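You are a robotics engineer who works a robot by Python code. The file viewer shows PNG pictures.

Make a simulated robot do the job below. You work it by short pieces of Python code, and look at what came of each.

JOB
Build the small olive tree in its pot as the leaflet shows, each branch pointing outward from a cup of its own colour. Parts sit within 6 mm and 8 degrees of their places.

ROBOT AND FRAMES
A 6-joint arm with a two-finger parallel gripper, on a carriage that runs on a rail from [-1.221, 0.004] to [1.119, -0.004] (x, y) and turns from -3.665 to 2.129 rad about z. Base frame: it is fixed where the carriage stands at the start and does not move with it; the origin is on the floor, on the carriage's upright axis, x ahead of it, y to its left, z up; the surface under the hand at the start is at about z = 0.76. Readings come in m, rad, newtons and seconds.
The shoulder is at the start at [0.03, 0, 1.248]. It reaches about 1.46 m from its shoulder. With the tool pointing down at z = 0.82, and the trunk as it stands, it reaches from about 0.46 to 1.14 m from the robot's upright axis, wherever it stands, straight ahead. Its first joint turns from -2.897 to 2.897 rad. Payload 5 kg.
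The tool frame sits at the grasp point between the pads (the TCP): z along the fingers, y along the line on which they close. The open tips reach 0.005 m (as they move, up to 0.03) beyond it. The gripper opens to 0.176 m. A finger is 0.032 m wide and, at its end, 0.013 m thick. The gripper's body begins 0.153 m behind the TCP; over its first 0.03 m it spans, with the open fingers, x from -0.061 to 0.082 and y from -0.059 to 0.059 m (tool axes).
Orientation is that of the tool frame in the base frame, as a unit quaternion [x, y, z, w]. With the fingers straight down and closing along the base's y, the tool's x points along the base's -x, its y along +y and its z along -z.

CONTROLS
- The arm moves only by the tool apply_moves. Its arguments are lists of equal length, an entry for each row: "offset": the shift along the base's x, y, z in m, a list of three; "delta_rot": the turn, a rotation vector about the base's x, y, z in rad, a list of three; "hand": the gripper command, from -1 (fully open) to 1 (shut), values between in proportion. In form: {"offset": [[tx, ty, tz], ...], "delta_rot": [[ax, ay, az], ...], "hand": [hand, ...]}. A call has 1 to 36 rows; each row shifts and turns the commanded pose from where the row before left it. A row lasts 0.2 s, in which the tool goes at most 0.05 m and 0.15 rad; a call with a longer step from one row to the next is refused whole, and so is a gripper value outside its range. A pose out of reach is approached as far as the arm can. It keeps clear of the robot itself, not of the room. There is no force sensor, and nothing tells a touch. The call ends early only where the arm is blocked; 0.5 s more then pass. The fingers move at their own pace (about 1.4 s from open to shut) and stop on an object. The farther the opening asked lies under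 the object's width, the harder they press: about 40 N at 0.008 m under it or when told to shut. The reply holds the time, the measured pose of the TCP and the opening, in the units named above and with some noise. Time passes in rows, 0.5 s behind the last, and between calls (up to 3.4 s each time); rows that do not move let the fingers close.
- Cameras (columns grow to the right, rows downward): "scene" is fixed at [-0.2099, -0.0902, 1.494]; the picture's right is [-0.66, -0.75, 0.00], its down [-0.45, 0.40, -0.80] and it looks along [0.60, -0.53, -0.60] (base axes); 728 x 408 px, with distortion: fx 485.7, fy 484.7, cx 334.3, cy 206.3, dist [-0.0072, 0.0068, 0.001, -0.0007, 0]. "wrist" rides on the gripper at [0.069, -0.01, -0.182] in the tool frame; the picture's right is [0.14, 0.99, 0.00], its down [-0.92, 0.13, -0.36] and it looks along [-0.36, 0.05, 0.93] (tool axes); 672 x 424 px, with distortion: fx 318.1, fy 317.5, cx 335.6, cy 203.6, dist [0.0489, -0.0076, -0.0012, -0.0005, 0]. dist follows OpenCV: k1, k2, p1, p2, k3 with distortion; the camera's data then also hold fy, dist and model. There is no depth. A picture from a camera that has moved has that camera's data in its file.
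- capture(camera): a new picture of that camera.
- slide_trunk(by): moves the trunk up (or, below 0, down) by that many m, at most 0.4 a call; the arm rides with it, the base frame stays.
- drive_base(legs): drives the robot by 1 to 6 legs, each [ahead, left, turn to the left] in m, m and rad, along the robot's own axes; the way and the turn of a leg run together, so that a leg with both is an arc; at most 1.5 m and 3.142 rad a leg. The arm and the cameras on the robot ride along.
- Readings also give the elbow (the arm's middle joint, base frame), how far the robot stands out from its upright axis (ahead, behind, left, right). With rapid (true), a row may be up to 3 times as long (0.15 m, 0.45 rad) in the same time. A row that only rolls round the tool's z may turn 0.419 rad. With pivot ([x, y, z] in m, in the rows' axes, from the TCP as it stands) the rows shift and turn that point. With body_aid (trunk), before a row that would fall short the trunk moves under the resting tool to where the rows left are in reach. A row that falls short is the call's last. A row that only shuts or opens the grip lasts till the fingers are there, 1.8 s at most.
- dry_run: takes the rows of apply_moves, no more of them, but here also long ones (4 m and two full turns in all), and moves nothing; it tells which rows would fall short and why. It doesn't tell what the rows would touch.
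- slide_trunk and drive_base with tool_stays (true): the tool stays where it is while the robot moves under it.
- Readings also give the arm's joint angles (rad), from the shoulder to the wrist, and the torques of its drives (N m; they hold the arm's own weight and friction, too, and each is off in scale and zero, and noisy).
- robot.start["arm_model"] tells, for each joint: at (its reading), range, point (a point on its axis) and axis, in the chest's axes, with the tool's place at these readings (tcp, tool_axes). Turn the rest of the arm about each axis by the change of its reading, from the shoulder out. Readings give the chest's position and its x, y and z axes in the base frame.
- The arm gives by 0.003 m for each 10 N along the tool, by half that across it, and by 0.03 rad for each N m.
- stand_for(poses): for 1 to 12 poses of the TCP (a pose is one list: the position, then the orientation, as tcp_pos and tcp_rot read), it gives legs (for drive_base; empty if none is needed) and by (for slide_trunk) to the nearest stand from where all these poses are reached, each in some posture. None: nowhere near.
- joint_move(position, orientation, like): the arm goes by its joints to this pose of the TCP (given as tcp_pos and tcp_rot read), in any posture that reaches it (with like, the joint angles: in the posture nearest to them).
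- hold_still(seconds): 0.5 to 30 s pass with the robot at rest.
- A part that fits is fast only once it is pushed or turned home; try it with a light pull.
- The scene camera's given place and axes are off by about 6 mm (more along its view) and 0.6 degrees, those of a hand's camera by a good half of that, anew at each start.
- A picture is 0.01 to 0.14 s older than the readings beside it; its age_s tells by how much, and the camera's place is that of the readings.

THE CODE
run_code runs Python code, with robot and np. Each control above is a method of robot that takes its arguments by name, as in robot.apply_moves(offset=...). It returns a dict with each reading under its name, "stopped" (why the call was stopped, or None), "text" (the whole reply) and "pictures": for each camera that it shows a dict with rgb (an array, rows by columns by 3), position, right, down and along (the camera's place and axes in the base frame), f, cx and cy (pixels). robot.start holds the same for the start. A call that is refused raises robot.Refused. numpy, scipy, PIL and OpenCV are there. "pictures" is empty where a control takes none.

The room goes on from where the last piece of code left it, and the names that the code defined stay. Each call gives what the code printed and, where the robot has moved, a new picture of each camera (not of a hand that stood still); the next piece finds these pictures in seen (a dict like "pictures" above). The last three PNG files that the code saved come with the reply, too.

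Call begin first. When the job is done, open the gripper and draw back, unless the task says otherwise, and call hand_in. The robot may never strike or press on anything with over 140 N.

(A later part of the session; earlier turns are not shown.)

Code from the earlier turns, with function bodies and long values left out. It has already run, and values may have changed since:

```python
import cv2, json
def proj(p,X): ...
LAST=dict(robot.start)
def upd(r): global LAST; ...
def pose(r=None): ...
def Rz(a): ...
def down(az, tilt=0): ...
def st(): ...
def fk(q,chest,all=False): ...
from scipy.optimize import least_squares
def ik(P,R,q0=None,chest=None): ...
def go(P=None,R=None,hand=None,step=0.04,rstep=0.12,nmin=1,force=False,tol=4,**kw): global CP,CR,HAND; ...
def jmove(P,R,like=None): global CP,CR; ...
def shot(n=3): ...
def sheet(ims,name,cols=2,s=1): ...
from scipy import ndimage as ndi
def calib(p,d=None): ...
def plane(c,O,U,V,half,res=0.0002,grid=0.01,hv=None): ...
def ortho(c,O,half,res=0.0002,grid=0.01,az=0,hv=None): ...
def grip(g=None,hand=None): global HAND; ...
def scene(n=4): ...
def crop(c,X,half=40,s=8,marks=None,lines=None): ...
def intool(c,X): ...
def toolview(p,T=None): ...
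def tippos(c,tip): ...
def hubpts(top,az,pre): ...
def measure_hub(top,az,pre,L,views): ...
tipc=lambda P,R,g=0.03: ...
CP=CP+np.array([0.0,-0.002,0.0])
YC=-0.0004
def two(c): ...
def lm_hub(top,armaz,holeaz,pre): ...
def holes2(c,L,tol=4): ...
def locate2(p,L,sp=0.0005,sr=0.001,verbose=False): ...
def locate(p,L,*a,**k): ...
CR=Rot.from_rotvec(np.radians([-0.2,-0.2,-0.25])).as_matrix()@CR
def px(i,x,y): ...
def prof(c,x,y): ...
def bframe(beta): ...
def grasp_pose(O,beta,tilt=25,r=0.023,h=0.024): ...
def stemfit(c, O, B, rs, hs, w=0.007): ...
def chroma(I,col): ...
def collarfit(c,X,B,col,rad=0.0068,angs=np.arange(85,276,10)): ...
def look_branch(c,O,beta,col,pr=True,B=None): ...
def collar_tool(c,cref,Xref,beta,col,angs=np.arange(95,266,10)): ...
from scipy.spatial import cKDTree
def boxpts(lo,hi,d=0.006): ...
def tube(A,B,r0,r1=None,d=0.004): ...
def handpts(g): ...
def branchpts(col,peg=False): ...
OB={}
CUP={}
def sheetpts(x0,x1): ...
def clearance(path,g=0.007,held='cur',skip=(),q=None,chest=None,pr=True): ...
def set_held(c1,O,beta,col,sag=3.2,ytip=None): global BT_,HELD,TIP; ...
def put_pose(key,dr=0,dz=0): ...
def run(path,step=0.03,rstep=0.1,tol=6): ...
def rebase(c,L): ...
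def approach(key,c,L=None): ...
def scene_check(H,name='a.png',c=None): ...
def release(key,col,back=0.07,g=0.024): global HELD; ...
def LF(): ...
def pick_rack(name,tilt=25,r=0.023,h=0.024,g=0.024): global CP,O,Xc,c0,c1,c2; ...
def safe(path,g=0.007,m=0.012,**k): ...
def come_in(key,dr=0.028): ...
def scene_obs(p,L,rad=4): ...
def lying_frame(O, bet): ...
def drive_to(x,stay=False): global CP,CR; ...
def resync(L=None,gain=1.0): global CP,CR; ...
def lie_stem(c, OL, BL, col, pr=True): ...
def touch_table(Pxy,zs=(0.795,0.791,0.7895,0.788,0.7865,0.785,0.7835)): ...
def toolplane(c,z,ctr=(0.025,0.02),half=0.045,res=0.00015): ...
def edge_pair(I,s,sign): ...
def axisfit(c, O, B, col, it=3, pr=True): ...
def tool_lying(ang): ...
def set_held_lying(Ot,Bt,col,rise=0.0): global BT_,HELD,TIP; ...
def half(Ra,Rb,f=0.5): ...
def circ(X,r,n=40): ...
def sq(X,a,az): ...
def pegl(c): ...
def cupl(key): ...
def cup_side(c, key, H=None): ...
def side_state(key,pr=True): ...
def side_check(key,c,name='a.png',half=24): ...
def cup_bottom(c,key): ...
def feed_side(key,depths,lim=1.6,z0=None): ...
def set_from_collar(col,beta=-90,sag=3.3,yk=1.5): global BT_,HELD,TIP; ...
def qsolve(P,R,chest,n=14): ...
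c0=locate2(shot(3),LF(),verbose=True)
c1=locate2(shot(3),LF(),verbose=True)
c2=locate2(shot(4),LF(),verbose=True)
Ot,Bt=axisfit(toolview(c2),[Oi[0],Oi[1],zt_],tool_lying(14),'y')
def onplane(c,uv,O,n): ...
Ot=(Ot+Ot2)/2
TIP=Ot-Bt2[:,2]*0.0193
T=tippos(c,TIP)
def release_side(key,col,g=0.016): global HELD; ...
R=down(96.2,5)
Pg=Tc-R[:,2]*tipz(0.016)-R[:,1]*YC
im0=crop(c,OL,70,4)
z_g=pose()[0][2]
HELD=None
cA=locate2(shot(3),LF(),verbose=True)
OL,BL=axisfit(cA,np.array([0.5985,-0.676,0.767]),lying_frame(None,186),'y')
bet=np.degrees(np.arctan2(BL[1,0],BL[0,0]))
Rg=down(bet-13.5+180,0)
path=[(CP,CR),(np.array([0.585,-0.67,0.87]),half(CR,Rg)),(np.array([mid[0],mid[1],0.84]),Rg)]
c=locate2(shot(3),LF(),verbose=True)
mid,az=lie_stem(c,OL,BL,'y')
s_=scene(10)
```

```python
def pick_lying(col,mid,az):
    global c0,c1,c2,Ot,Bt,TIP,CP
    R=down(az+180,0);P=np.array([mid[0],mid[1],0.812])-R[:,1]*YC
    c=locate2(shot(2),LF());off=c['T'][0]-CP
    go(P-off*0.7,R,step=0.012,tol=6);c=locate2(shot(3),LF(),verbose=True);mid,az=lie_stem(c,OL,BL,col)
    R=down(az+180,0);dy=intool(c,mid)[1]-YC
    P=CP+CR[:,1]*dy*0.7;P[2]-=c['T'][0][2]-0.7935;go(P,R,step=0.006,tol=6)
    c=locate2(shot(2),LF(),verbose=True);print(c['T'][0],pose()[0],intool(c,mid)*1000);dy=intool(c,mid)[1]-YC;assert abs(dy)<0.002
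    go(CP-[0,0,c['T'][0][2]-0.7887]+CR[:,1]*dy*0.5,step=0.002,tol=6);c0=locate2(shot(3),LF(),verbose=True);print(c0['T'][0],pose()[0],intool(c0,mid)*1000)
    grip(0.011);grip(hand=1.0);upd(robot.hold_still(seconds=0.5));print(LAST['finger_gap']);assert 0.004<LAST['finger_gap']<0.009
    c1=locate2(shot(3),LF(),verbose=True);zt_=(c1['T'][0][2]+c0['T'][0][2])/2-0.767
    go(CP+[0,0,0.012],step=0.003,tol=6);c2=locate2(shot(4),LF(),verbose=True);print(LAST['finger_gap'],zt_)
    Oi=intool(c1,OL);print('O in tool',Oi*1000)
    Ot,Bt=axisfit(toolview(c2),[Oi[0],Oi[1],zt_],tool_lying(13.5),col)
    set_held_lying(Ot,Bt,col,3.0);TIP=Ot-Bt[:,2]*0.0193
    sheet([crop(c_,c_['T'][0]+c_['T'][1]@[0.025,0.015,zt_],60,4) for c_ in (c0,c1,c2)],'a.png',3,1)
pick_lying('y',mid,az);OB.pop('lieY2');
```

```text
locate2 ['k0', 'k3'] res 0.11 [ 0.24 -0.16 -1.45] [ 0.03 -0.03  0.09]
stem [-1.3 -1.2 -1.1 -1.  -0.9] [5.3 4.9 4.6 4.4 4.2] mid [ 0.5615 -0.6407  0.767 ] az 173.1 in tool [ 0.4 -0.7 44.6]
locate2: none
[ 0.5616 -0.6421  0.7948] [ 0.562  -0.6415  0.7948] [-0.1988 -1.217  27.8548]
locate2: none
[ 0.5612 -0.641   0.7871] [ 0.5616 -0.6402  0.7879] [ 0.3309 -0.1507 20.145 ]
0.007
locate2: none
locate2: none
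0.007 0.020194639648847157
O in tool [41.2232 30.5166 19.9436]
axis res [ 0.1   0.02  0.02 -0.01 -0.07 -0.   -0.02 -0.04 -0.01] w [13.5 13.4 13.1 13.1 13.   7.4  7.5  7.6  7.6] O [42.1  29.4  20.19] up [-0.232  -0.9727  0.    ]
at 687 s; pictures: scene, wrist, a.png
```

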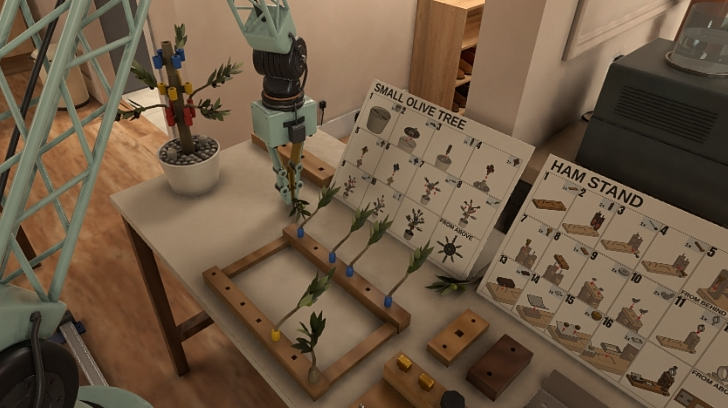

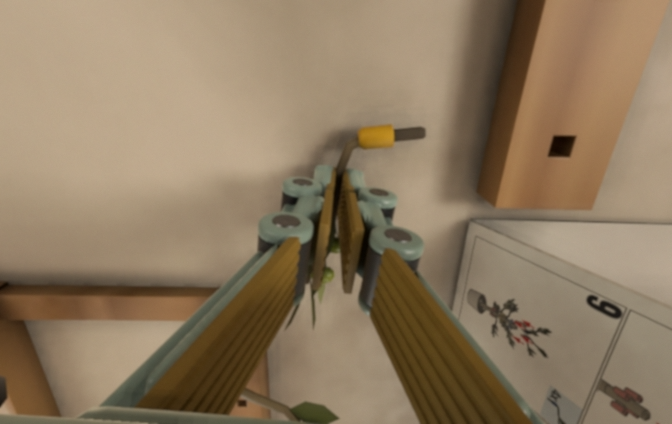

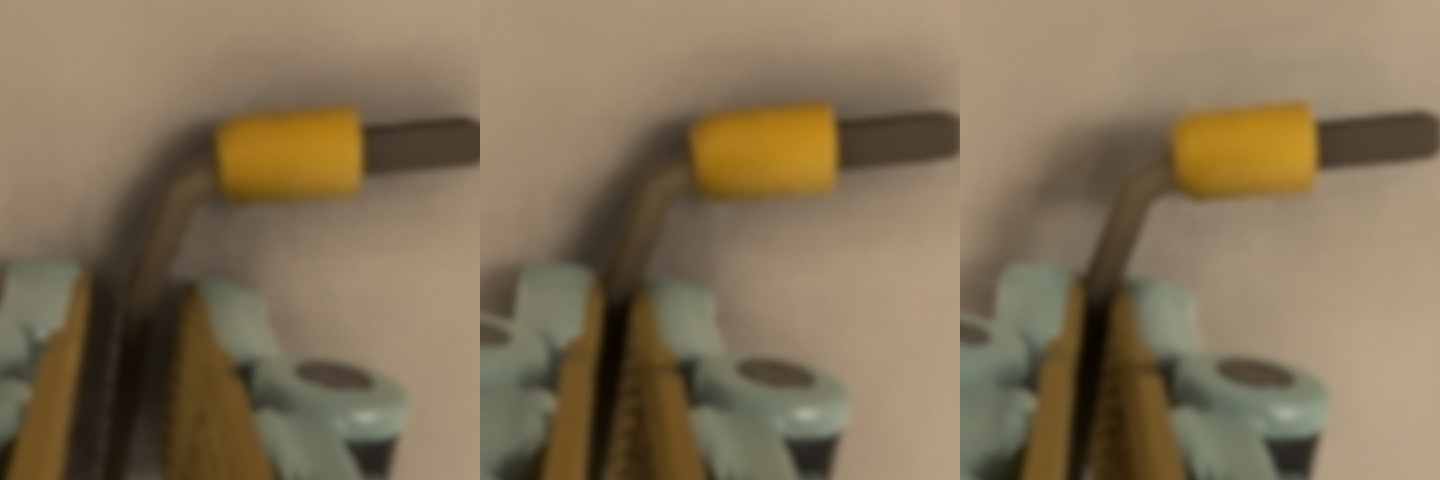

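```python
key='y0';B=Rz(CUP[key][1])
for bx in (-0.15,-0.05,0.05):
    ch=[bx,-0.001,1.05]
    for q in qsolve(*put_pose(key,0.035,0.004),ch):
        b=clearance([put_pose(key,0.035,0.004),put_pose(key,0,0.004),put_pose(key,0,-0.0193)],0.007,q=q,chest=ch,pr=False)
        print(bx,q.round(2),{k:round(v[0]*1000) for k,v in b.items()})
path=[(CP,CR),(CP+[0.006,-0.004,0.05],CR),(CP+[0.0,-0.012,0.15],CR),(np.array([0.53,-0.65,1.12]),CR),(np.array([0.5,-0.55,1.2]),down(70,0)),(np.array([0.5,-0.48,1.22]),down(150,0)),(np.array([0.52,-0.42,1.22]),down(230,0))]
b=clearance(path,0.007)
```

```text
-0.15 [ 0.27  0.77  0.    1.87  0.53 -1.13 -1.58] {'hand-tree': 11, 'hand-br_r1': 1, 'held-tree': 2, 'held-br_y3': 27, 'held-br_r0': 30, 'held-br_r1': 30}
-0.15 [ 0.27  0.77  0.    1.87 -2.61  1.13  1.56] {'hand-tree': 11, 'hand-br_r1': 1, 'held-tree': 2, 'held-br_y3': 27, 'held-br_r0': 30, 'held-br_r1': 30}
-0.05 [ 0.31  0.69  0.    2.1   0.46 -1.25 -1.49] {'hand-tree': 11, 'hand-br_r1': 1, 'held-tree': 2, 'held-br_y3': 27, 'held-br_r0': 30, 'held-br_r1': 30}
-0.05 [ 0.31  0.69  0.    2.1  -2.68  1.25  1.65] {'hand-tree': 11, 'hand-br_r1': 1, 'held-tree': 2, 'held-br_y3': 27, 'held-br_r0': 30, 'held-br_r1': 30}
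0.05 [ 0.36  0.63  0.    2.3   0.39 -1.38 -1.41] {'hand-tree': 11, 'hand-br_r1': 1, 'held-tree': 2, 'held-br_y3': 27, 'held-br_r0': 30, 'held-br_r1': 30}
0.05 [ 0.36  0.63  0.    2.3  -2.75  1.38  1.73] {'hand-tree': 11, 'hand-br_r1': 1, 'held-tree': 2, 'held-br_y3': 27, 'held-br_r0': 30, 'held-br_r1': 30}
clear: {'hand-table': (25, [0.564, -0.642, 0.812]), 'hand-br_r2': (35, [0.564, -0.642, 0.812]), 'held-table': (8, [0.564, -0.642, 0.812]), 'held-rack': (15, [0.564, -0.642, 0.812]), 'held-rack_uA': (6, [0.566, -0.648, 0.879])} min|q6| 0.54 q end [ 0.95  0.03  0.    1.95  0.    1.16 -1.82]
at 687 s; pictures: none, as the robot has not moved
```

```python
path[1]=(CP+[0.016,-0.006,0.04],CR);path[2]=(CP+[0.014,-0.015,0.15],CR)
b=clearance(path,0.007);assert min(v[0] for k,v in b.items() if 'table' not in k)>0.011
run(path,step=0.035);drive_to(-0.06,True);st()
Pf,Rf=put_pose(key,0.035,0.004);print(Pf)
Pm=np.array([0.66,-0.40,1.27]);qm,e=ik(Pm,Rf,[0.31,0.69,0,2.1,0.46,-1.25,-1.49]);print(qm.round(2),e)
# joint-space sweep, for clearance
q0=np.array(LAST['joint angles']);ch=np.array(LAST['chest position'])
for s in np.linspace(0,1,9):
    p_,r_=fk(q0+(qm-q0)*s,ch);X=np.vstack([p_+handpts(0.007)@r_.T,p_+HELD@r_.T]);print(p_.round(2),'min z %.2f'%X[:,2].min(),round(min(cKDTree(v).query(X)[0].min() for v in OB.values()),3))
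```

```text
clear: {'hand-table': (26, [0.567, -0.643, 0.813]), 'hand-br_r2': (36, [0.567, -0.643, 0.813]), 'held-table': (9, [0.567, -0.643, 0.813]), 'held-rack': (18, [0.567, -0.643, 0.813]), 'held-rack_uA': (14, [0.577, -0.651, 0.881])} min|q6| 0.55 q end [ 0.95  0.03  0.    1.95 -0.    1.16 -1.82]
base [-0.0594, 0.0002, 1.0512] tcp [ 0.5193 -0.4188  1.2211]
tcp [ 0.5193 -0.4188  1.2211] err mm [0. 0. 0.] deg [0. 0. 0.] gap 0.0065 q [0.653, 0.29, 0.0, 1.604, 0.002, 1.244, -1.527] t 705.7
[ 0.8479 -0.4262  1.0975]
[ 0.37  0.27  0.    2.38  0.41 -1.12 -1.53] 3.3923141174656726e-10
[ 0.52 -0.42  1.22] min z 1.18 0.196
[ 0.58 -0.42  1.19] min z 1.15 0.148
[ 0.64 -0.42  1.16] min z 1.12 0.11
[ 0.69 -0.42  1.16] min z 1.10 0.094
[ 0.71 -0.41  1.16] min z 1.10 0.083
[ 0.73 -0.41  1.18] min z 1.12 0.086
[ 0.72 -0.41  1.2 ] min z 1.14 0.097
[ 0.7  -0.41  1.23] min z 1.17 0.122
[ 0.66 -0.4   1.27] min z 1.19 0.168
at 706 s; pictures: scene, wrist
```

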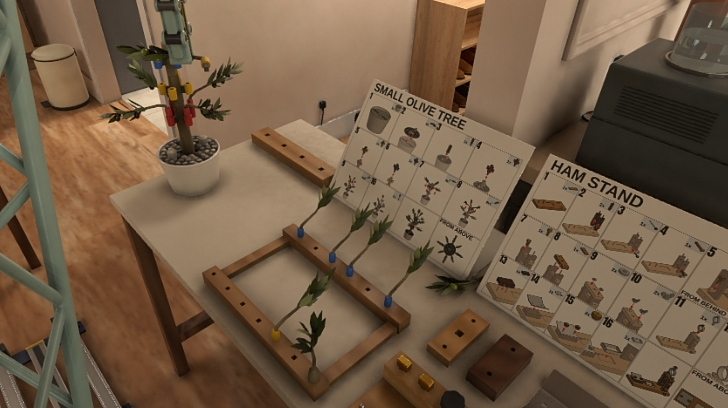

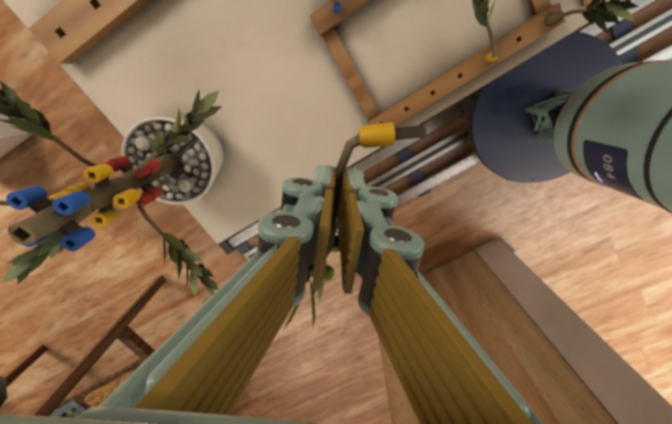

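```python
go(CP+[0.02,0.06,0.1],step=0.03,tol=6)
Pm=np.array([0.70,-0.35,1.35]);qm,e=ik(Pm,Rf,[0.31,0.69,0,2.1,0.46,-1.25,-1.49]);print(qm.round(2),e)
jmove(Pm,Rf,like=qm)
path=[(CP,CR),(Pf+[-0.01,0.01,0.1],Rf),(Pf+[0,0,0.02],Rf)]
safe(path);run(path);st()
c=calib(shot(3));Ot2,Bt2=axisfit(toolview(c),Ot,Bt,'y');s_=scene(10);T=tippos(c,TIP)
sheet([np.rot90(crop(c,CUP[key][0]+B@[0.018,0,0.025],70,5,lines=pegl(c)+cupl(key)),-1).copy(),crop(s_,T+[0,0,0.012],22,16,lines=pegl(c)+cupl(key))[:700,:700]],'a.png',2,1)
```

```text
[ 0.25  0.18  0.    2.26  0.61 -0.97 -1.71] 2.2719162091749593e-09
Traceback (most recent call last):
  File "code119", line 3, in <module>
    jmove(Pm,Rf,like=qm)
    ~~~~~^^^^^^^^^^^^^^^
  File "code7", line 41, in jmove
    r=upd(robot.joint_move(position=[float(x) for x in P],orientation=Rot.from_matrix(R).as_quat().tolist(),**kw))
          ~~~~~~~~~~~~~~~~^^^^^^^^^^^^^^^^^^^^^^^^^^^^^^^^^^^^^^^^^^^^^^^^^^^^^^^^^^^^^^^^^^^^^^^^^^^^^^^^^^^^^^^
Refused: it found no way there; nothing moved
at 707 s; pictures: scene, wrist
```

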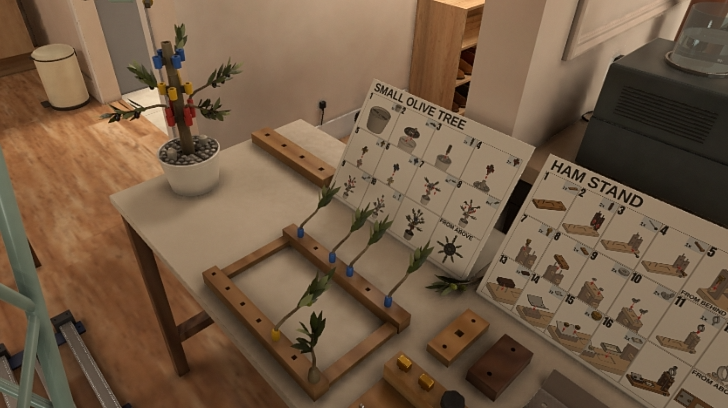

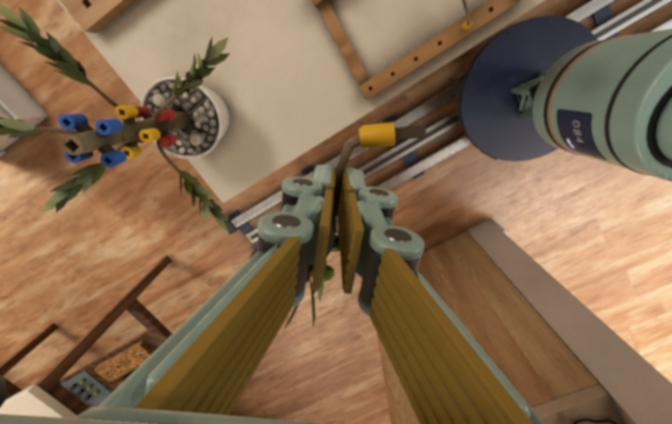

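```python
q0=np.array(LAST['joint angles']);ch=np.array(LAST['chest position']);print(q0)
qa=np.array([0.45,0.15,0,2.1,0.0,0.35,-1.5]);qb=np.array([0.45,0.18,0,2.2,0.1,-0.35,-1.5])
Pa,Ra=fk(qa,ch);Pb,Rb=fk(qb,ch);print(Pa,Pb)
clearance([(CP,CR),(Pa,Ra)]);clearance([(Pb,Rb),(Pf+[-0.03,0.02,0.15],Rf),(Pf,Rf)],q=qb)
for s in np.linspace(0,1,5):
    p_,r_=fk(qa+(qb-qa)*s,ch);X=np.vstack([p_+handpts(0.007)@r_.T,p_+HELD@r_.T]);print(p_.round(2),'min z %.2f'%X[:,2].min(),round(min(cKDTree(v).query(X)[0].min() for v in OB.values()),3))
```

```text
[ 0.56   0.241  0.     1.461 -0.002  1.435 -1.435]
[ 0.6076 -0.3076  1.141 ] [ 0.7002 -0.365   1.2249]
clear: {} min|q6| 0.35 q end [ 0.45  0.15  0.    2.1  -0.    0.35 -1.5 ]
clear: {'held-tree': (24, [0.848, -0.426, 1.097]), 'hand-br_r1': (13, [0.848, -0.426, 1.097])} min|q6| 0.43 q end [ 0.31  0.7   0.    2.07  0.46 -1.24 -1.5 ]
[ 0.61 -0.31  1.14] min z 1.09 0.14
[ 0.64 -0.32  1.15] min z 1.10 0.127
[ 0.67 -0.34  1.17] min z 1.12 0.129
[ 0.69 -0.35  1.2 ] min z 1.14 0.143
[ 0.7  -0.36  1.22] min z 1.17 0.147
at 707 s; pictures: none, as the robot has not moved
```

```python
up=np.array([0,0,0.06])
go(Pa+up,Ra,step=0.03,tol=6);qb2=ik(Pb+up*0.5,Rb,qb)[0];print(qb2.round(2));jmove(Pb+up*0.5,Rb,like=qb2)
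path=[(CP,CR),(Pf+[-0.03,0.02,0.15],Rf),(Pf+[0,0,0.02],Rf)]
safe(path);run(path);st()
c=calib(shot(3));Ot2,Bt2=axisfit(toolview(c),Ot,Bt,'y');s_=scene(10);T=tippos(c,TIP)
sheet([np.rot90(crop(c,CUP[key][0]+B@[0.018,0,0.025],70,5,lines=pegl(c)+cupl(key)),-1).copy(),crop(s_,T+[0,0,0.012],22,16,lines=pegl(c)+cupl(key))[:700,:700]],'a.png',2,1)
```

```text
[ 0.45  0.15  0.    2.16  0.12 -0.28 -1.52]
tcp [ 0.7009 -0.3651  1.2553] err mm [ 0.7 -0.1  0.4] deg [ 0.26 -0.01 -0.05] gap 0.0065 q [0.452, 0.148, 0.0, 2.162, 0.108, -0.279, -1.508] t 710.7
clear: {'held-tree': (29, [0.841, -0.422, 1.146]), 'hand-br_r1': (31, [0.848, -0.426, 1.117])} min|q6| 0.37 q end [ 0.31  0.67  0.    2.07  0.47 -1.21 -1.51]
tcp [ 0.8481 -0.4264  1.1173] err mm [ 0.2 -0.2 -0.2] deg [-0.07  0.08  0.01] gap 0.0065 q [0.309, 0.668, 0.0, 2.072, 0.466, -1.208, -1.517] t 713.9
axis res [-0.05 -0.   -0.   -0.01  0.01  0.07  0.01 -0.   -0.04] w [12.4 12.5 12.4 12.6 12.6  7.   7.   7.   7. ] O [43.02 29.25 20.19] up [-0.2209 -0.9753  0.    ]
at 714 s; pictures: scene, wrist, a.png
```

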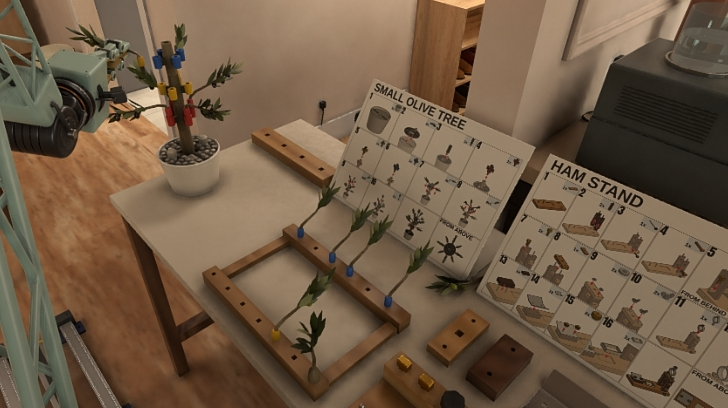

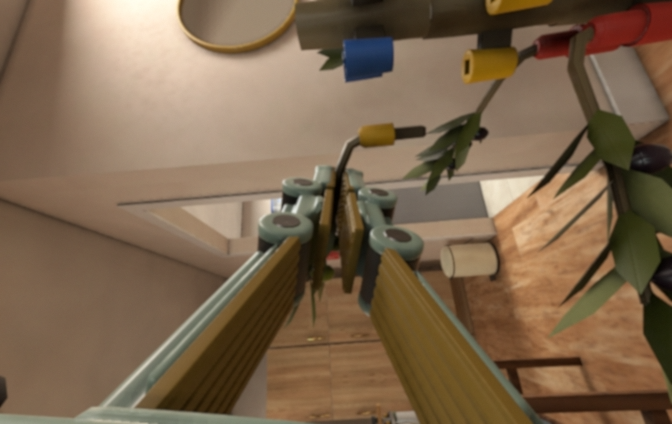

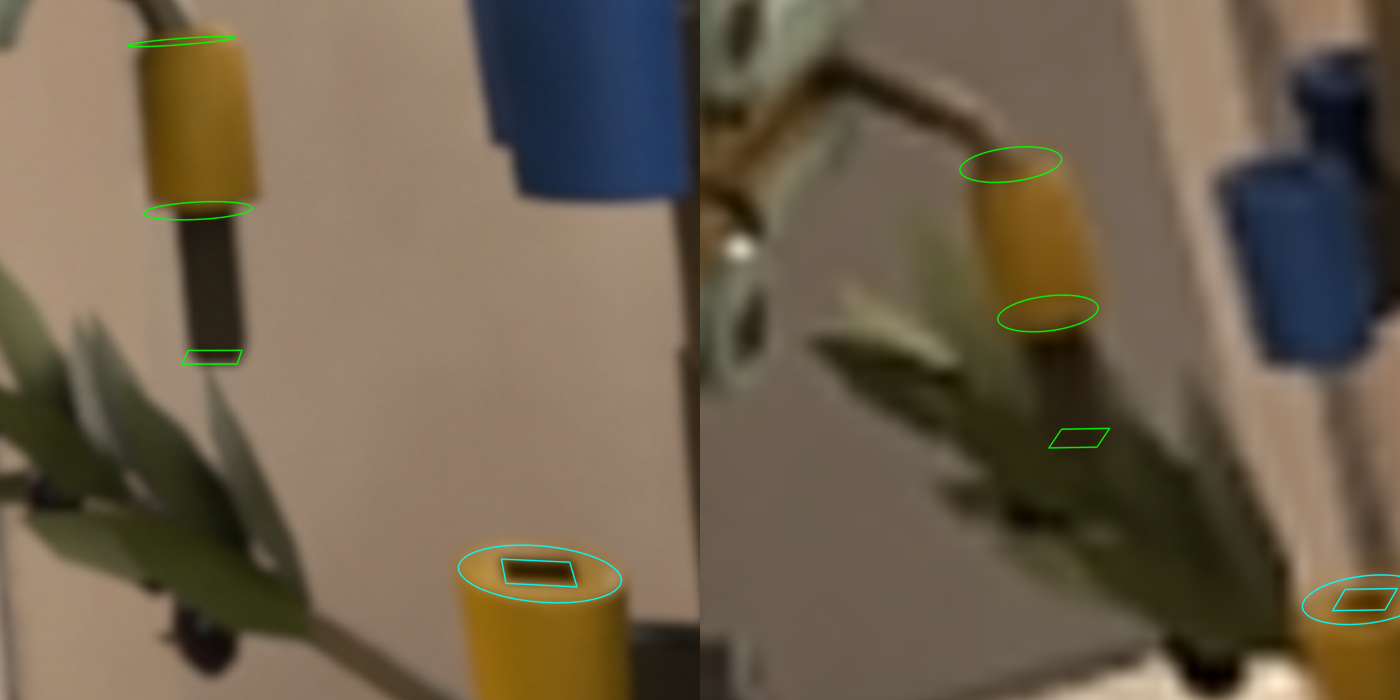

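```python
Ot=np.array([Ot2[0],Ot2[1]+0.0003,0.0206]);Ot[0]-=0.00006;set_held_lying(Ot,Bt2,'y',3.0);TIP=Ot-Bt2[:,2]*0.0193
def tavg(key,n=4):
    ds=[]
    for i in range(n):
        upd(robot.hold_still(seconds=0.5));c,d=side_state(key,pr=False);ds.append(d)
    ds=np.array(ds);print('r',(ds[:,0]*1e3).round(2),'t',(ds[:,1]*1e3).round(1),'z',(ds[:,2]*1e3).round(1));return c,ds.mean(0)
go(*put_pose(key,0.02,0.006),step=0.008,tol=6);go(*put_pose(key,0.0,0.004),step=0.005,tol=6)
c,d=tavg(key);side_check(key,c,half=16)
```

```text
r [-0.92 -0.94 -0.93 -0.97] t [0.1 0.1 0.1 0.1] z [4.3 4.3 4.3 4.3]
at 718 s; pictures: scene, wrist, a.png
```

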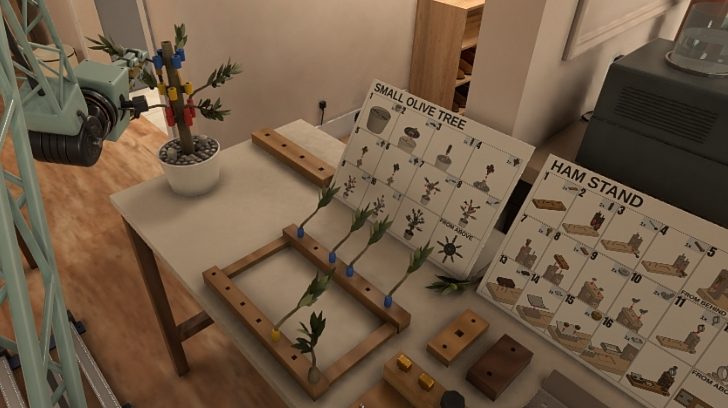

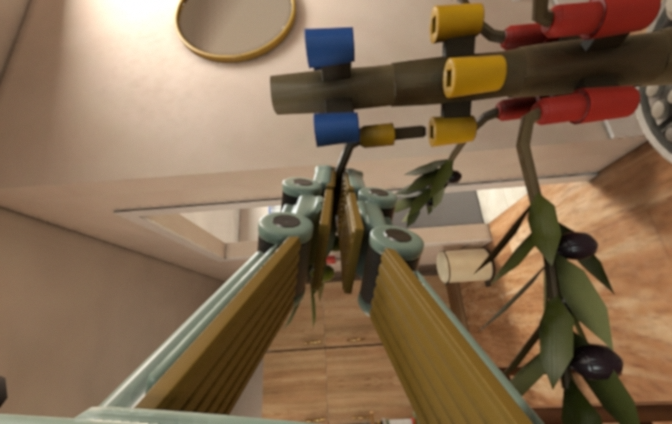

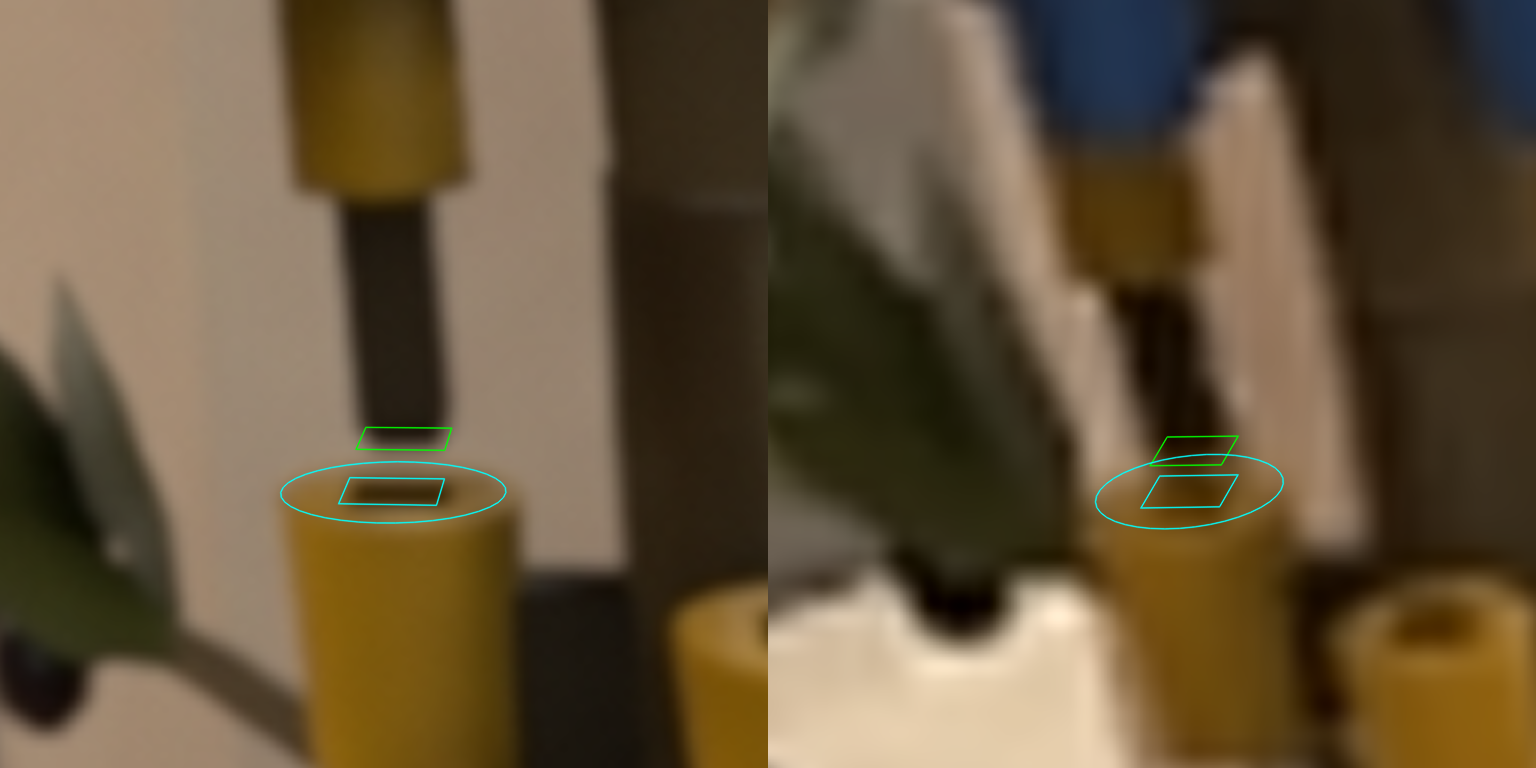

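```python
go(CP+B@[0.0008,-0.0004,-0.001],step=0.002,tol=7);c,d=side_state(key);cH=c
if abs(d[0])>0.0005: go(CP+B@[-d[0]*0.7,0,0],step=0.002,tol=7);c,d=side_state(key)
c,ref,z=feed_side(key,(-1,1,2.5,4.5),lim=1.4);side_check(key,c,half=16)
```

```text
cup r -0.45 w 16.4 hole r -0.76 z -0.34 w 6.7 tip-cup (r,t,z) [ 0.09 -0.65  2.89] e [-1.2 -0.4 -0.4]
start tip z 2.89
ask -1.0 z 2.3 lag 1.3 r -0.06 t 0.4 cup r -0.3 tq [ -1.62 -57.28 -18.91  -0.34  -4.67  -0.38] 0.0065
ask 1.0 z -0.2 lag 0.8 r 0.01 t -0.1 cup r -0.1 tq [ -1.62 -57.41 -19.25  -0.27  -4.93  -0.26] 0.0065
ask 2.5 z -2.1 lag 0.4 r -0.09 t 0.6 cup r -0.2 tq [ -1.24 -56.99 -18.93  -0.07  -4.57  -0.27] 0.0065
ask 4.5 z -4.6 lag -0.1 r 0.23 t -1.5 cup r -0.7 tq [ -1.   -57.34 -19.36  -0.04  -4.76  -0.34] 0.0065
at 721 s; pictures: scene, wrist, a.png
```

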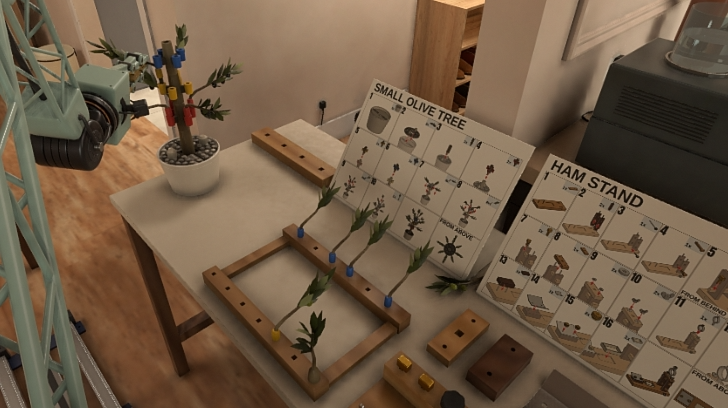

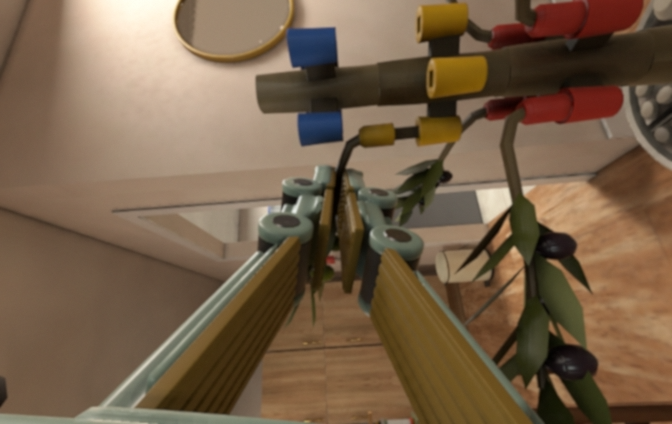

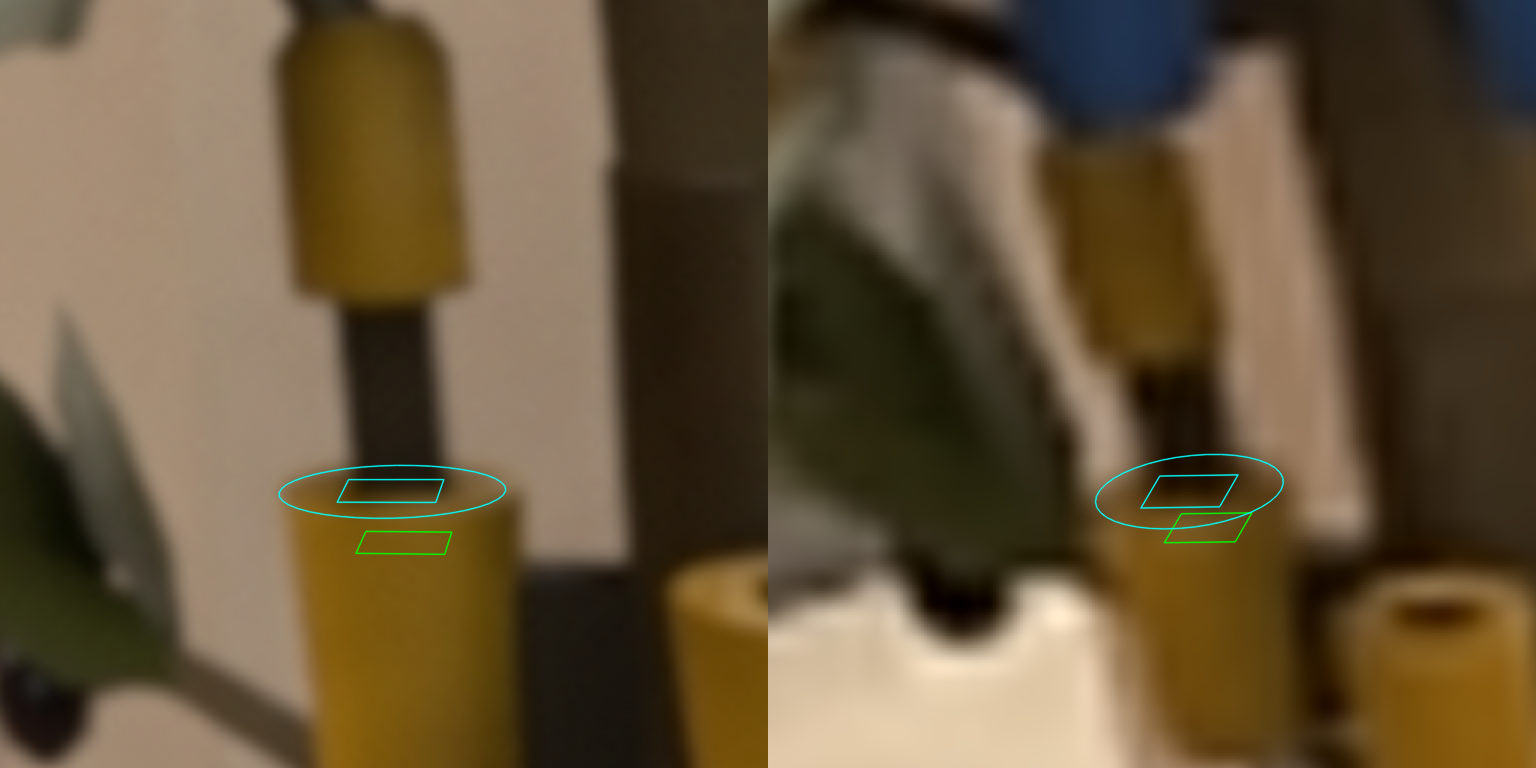

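```python
def shift(a,b,X,hw=9,hh=9):
    u,v=np.round(proj(a,np.array([X]))[0]).astype(int);A=cv2.GaussianBlur(np.float32(a['rgb']),(0,0),0.8);B_=cv2.GaussianBlur(np.float32(b['rgb']),(0,0),0.8)
    yy,xx=np.mgrid[v-hh:v+hh+1,u-hw:u+hw+1].astype(float)
    f=lambda p:np.concatenate([ndi.map_coordinates(B_[...,k],[yy+p[1],xx+p[0]],order=3,mode='nearest')*p[2+k]-A[v-hh:v+hh+1,u-hw:u+hw+1,k] for k in range(3)]).ravel()
    return least_squares(f,[0.01,0.01,1,1,1],loss='soft_l1',f_scale=5,diff_step=None).x[:2].round(2)
SREF=s_;s2=scene(10)
for nm,X in (('top',[0.7988,-0.5142,1.122]),('u2',CUP['u2'][0]-[0,0,.01]),('y2',CUP['y2'][0]-[0,0,.01]),('r2',CUP['r2'][0]-[0,0,.01]),('pot',[0.75,-0.55,0.87]),('rack',[0.4273,-0.5662,0.80])):
    print(nm,shift(SREF,s2,np.array(X),7,7))
sheet([crop(x,[0.8,-0.514,1.04],50,8) for x in (SREF,s2)],'a.png',2,1)
```

```text
top [ 0.25 -0.27]
u2 [ 0.12 -0.16]
y2 [ 0.13 -0.11]
r2 [ 0.01 -0.01]
pot [0.01 0.01]
rack [-0.    0.02]
at 721 s; pictures: a.png
```

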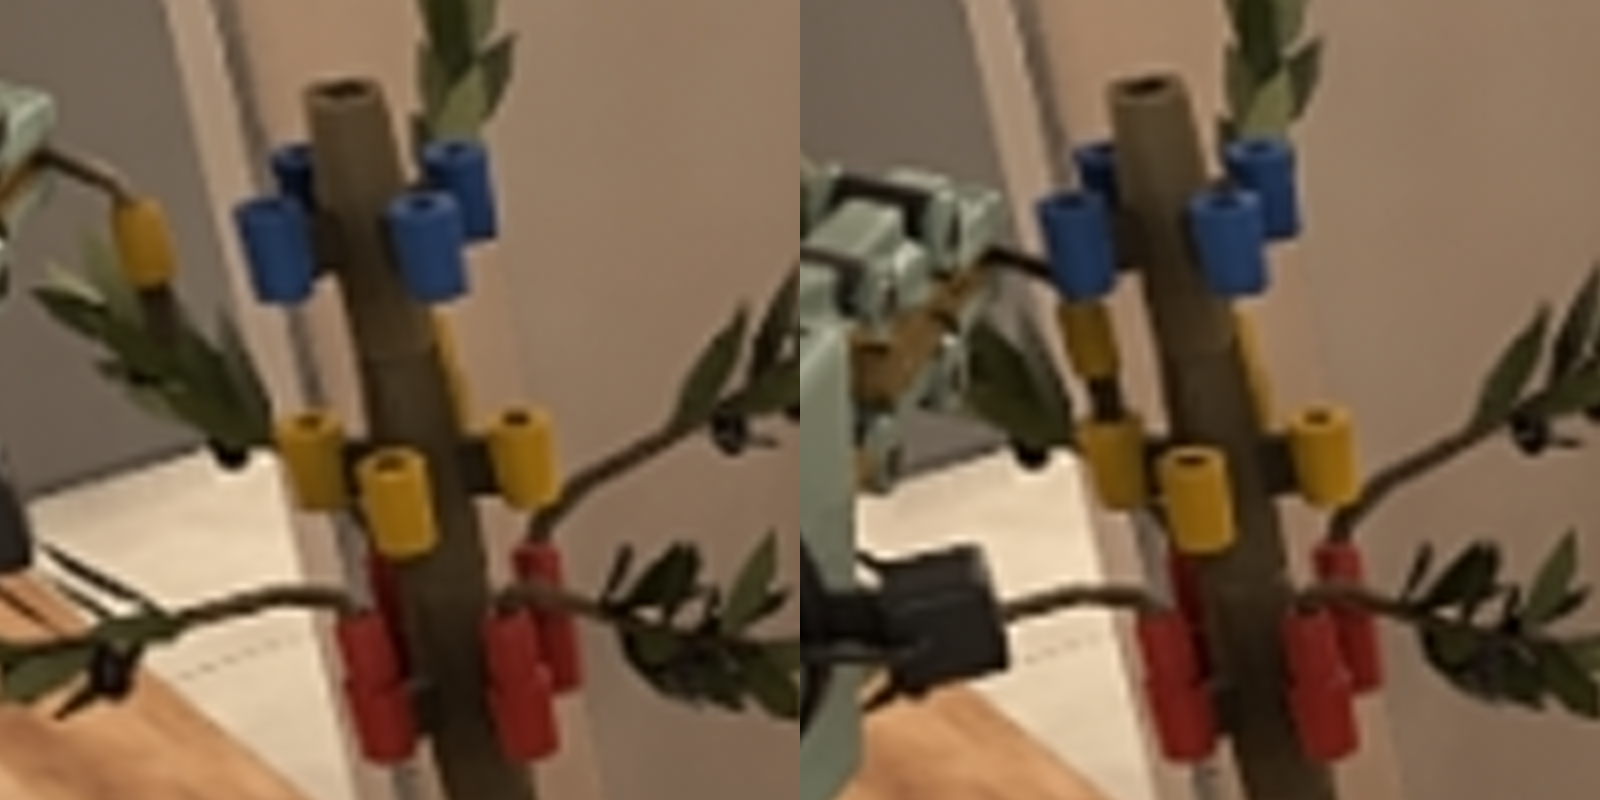

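```python
def sway():
    s2=scene(6);print('sway',{nm:shift(SREF,s2,np.array(X),7,7).tolist() for nm,X in (('top',[0.7988,-0.5142,1.122]),('y2',CUP['y2'][0]-[0,0,.01]),('pot',[0.75,-0.55,0.87]))})
go(CP+B@[0.0002,0.0007,0],step=0.002,tol=7)
c,ref,z=feed_side(key,(7,10),z0=ref,lim=1.8);sway()
c,ref,z=feed_side(key,(13,16,18,19.3),z0=ref,lim=1.8);sway();side_check(key,c,half=24)
```

```text
start tip z -3.42
ask 7.0 z -7.1 lag -0.1 r -0.10 t 0.0 cup r 0.1 tq [ -1.87 -57.97 -18.25  -0.2   -4.85  -0.38] 0.0065
ask 10.0 z -11.1 lag -1.1 r -0.03 t 0.1 cup r -0.3 tq [ -3.24 -58.09 -18.86  -0.26  -4.72  -0.26] 0.0065
sway {'top': [-0.01, -0.02], 'y2': [0.03, -0.01], 'pot': [0.01, 0.01]}
start tip z -11.11
ask 13.0 z -12.4 lag 0.6 r -0.09 t 0.0 cup r -0.6 tq [ -1.84 -56.74 -18.79  -0.3   -4.68  -0.13] 0.0065
ask 16.0 z -15.5 lag 0.5 r 0.07 t -0.3 cup r -0.1 tq [ -1.01 -57.22 -16.17   0.    -5.05  -0.35] 0.0065
ask 18.0 z -17.8 lag 0.2 r 0.04 t -0.1 cup r -0.5 tq [ -2.93 -58.19 -15.41  -0.27  -4.95   0.04] 0.0065
ask 19.3 z -19.3 lag -0.0 r 0.01 t 0.2 cup r 0.4 tq [ -2.66 -56.86 -17.85  -0.12  -4.68   0.13] 0.0065
sway {'top': [-0.03, -0.01], 'y2': [0.02, -0.01], 'pot': [0.01, 0.01]}
at 725 s; pictures: scene, wrist, a.png
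```

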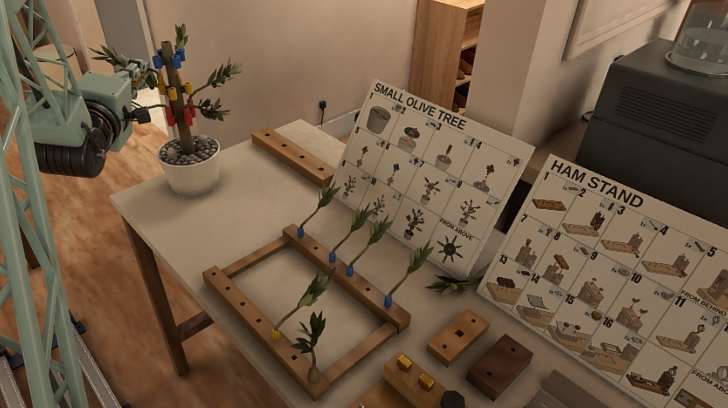

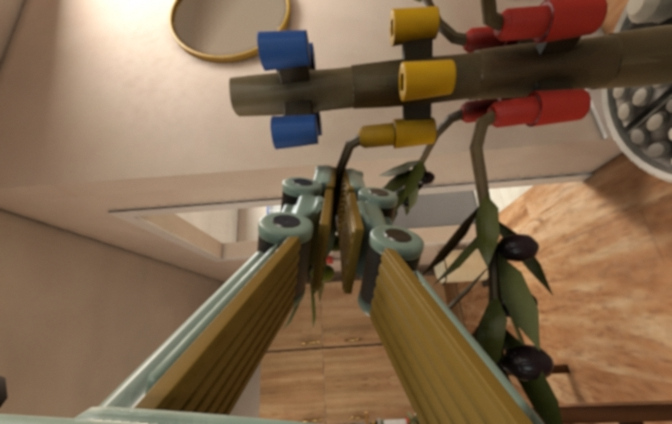

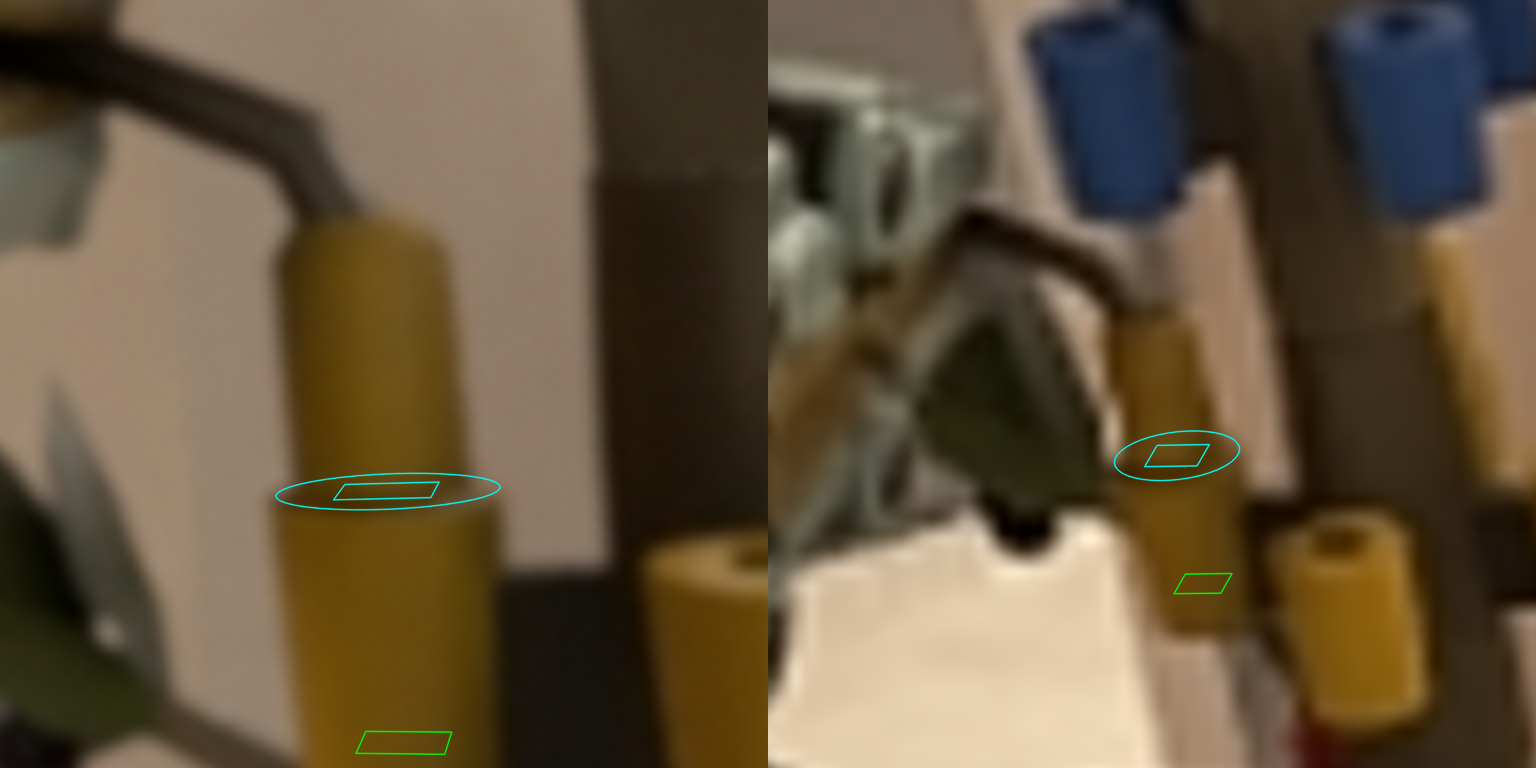

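```python
release_side(key,'y');c=calib(shot(3));im=plane(c,CUP[key][0]+B@[0.05,0,0.02],B[:,0],[0,0,1],0.11,0.0004,0.01)
path=[(CP,CR),(CP+[-0.03,0.025,0.08],CR),(Pb+up*0.5,Rb)];safe(path,0.016);run(path)
qa2=ik(Pa+up,Ra,qa)[0];jmove(Pa+up,Ra,like=qa2)
path=[(CP,CR),(np.array([0.52,-0.40,1.2]),down(215,0)),(np.array([0.32,-0.55,1.15]),down(150,0)),(np.array([0.13,-0.66,1.05]),down(90,0))];safe(path,0.016);run(path,step=0.04)
grip(0.1);c=resync();st()
sheet([im,ortho(c,[0.11,-0.74,0.767],0.11,0.0004)],'a.png',2,1)
```

```text
clear: {} min|q6| 0.28 q end [ 0.45  0.15  0.    2.16  0.12 -0.28 -1.52]
tcp [ 0.6076 -0.3086  1.2009] err mm [-0.  -1.  -0.1] deg [-0.12 -0.19  0.04] gap 0.0161 q [0.449, 0.099, 0.0, 2.021, -0.003, 0.475, -1.496] t 734.0
clear: {} min|q6| 0.57 q end [1.33 0.38 0.   1.86 0.   0.9  0.24]
locate2 ['b0', 'k2', 'k3'] res 0.11 [ 0.36  0.74 -0.27] [ 0.07  0.03 -0.03]
resync [ 0.1  0.2 -0.3] [ 0.07 -0.05 -0.13]
tcp [ 0.1298 -0.6604  1.0501] err mm [-0.3 -0.6  0.4] deg [-0.07  0.05  0.05] gap 0.1001 q [1.335, 0.377, 0.0, 1.859, 0.002, 0.906, 0.236] t 742.6
at 743 s; pictures: scene, wrist, a.png
```

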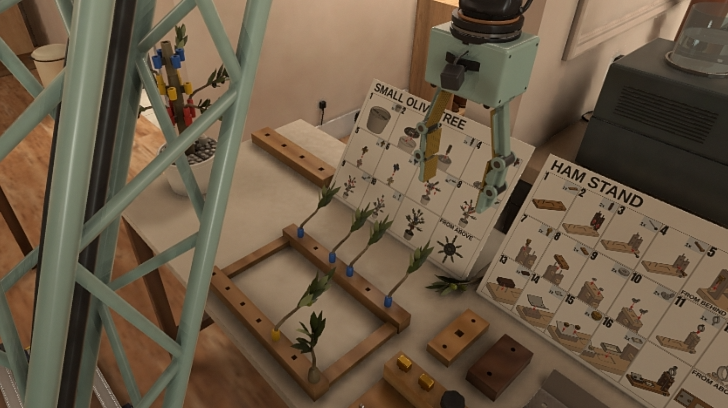

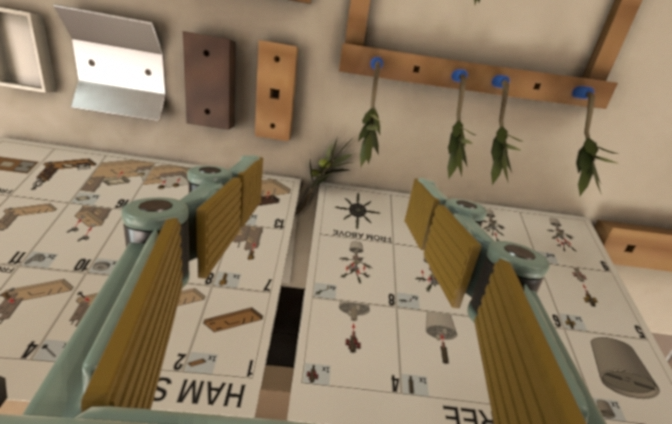

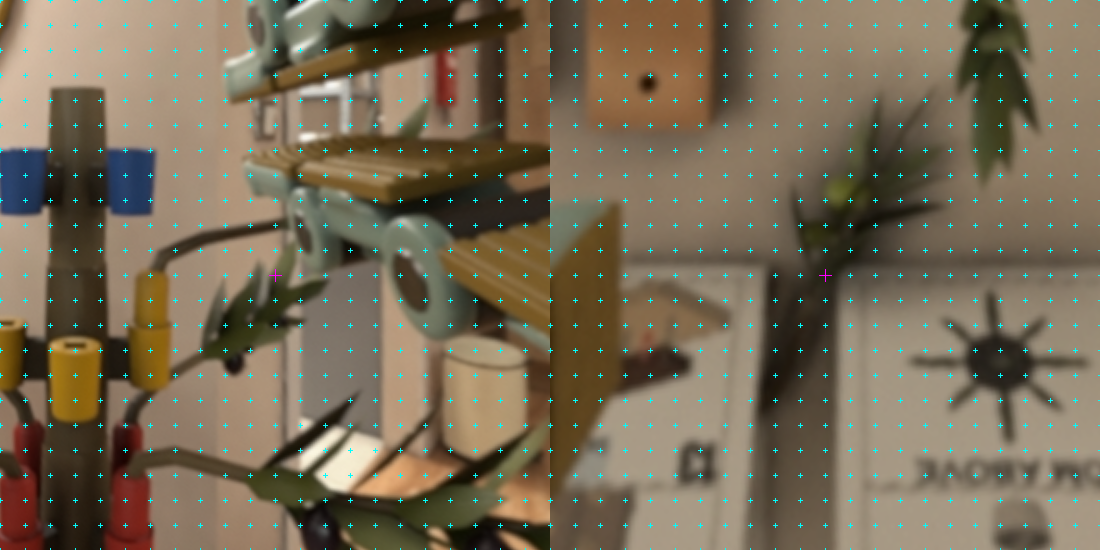

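```python
VS=[]
grip(0.09)
for P,azv in (([0.10,-0.72,0.94],90),([0.14,-0.76,0.96],80),([0.20,-0.76,0.96],60)):
    path=[(CP,CR),(np.array(P),down(azv,0))];safe(path,0.09,m=0.02);run(path,step=0.02)
    VS.append(locate2(shot(6),LF(),verbose=True))
def gam(im,g=0.6): return (255*(np.asarray(im)/255.)**g).astype(np.uint8)
sheet([gam(ortho(c_,[0.10,-0.77,0.767],0.10,0.00035)) for c_ in VS],'a.png',3,1)
```

```text
clear: {'hand-rack_uD': (35, [0.1, -0.72, 0.94])} min|q6| 0.76 q end [ 1.39  0.55  0.    1.84 -0.    0.76  0.18]
locate2: none
clear: {} min|q6| 0.78 q end [1.35 0.58 0.   1.71 0.   0.85 0.39]
locate2: none
clear: {'hand-leaflet': (31, [0.2, -0.76, 0.96])} min|q6| 0.86 q end [ 1.28  0.6   0.    1.67 -0.    0.87  0.82]
locate2: none
at 748 s; pictures: scene, wrist, a.png
```

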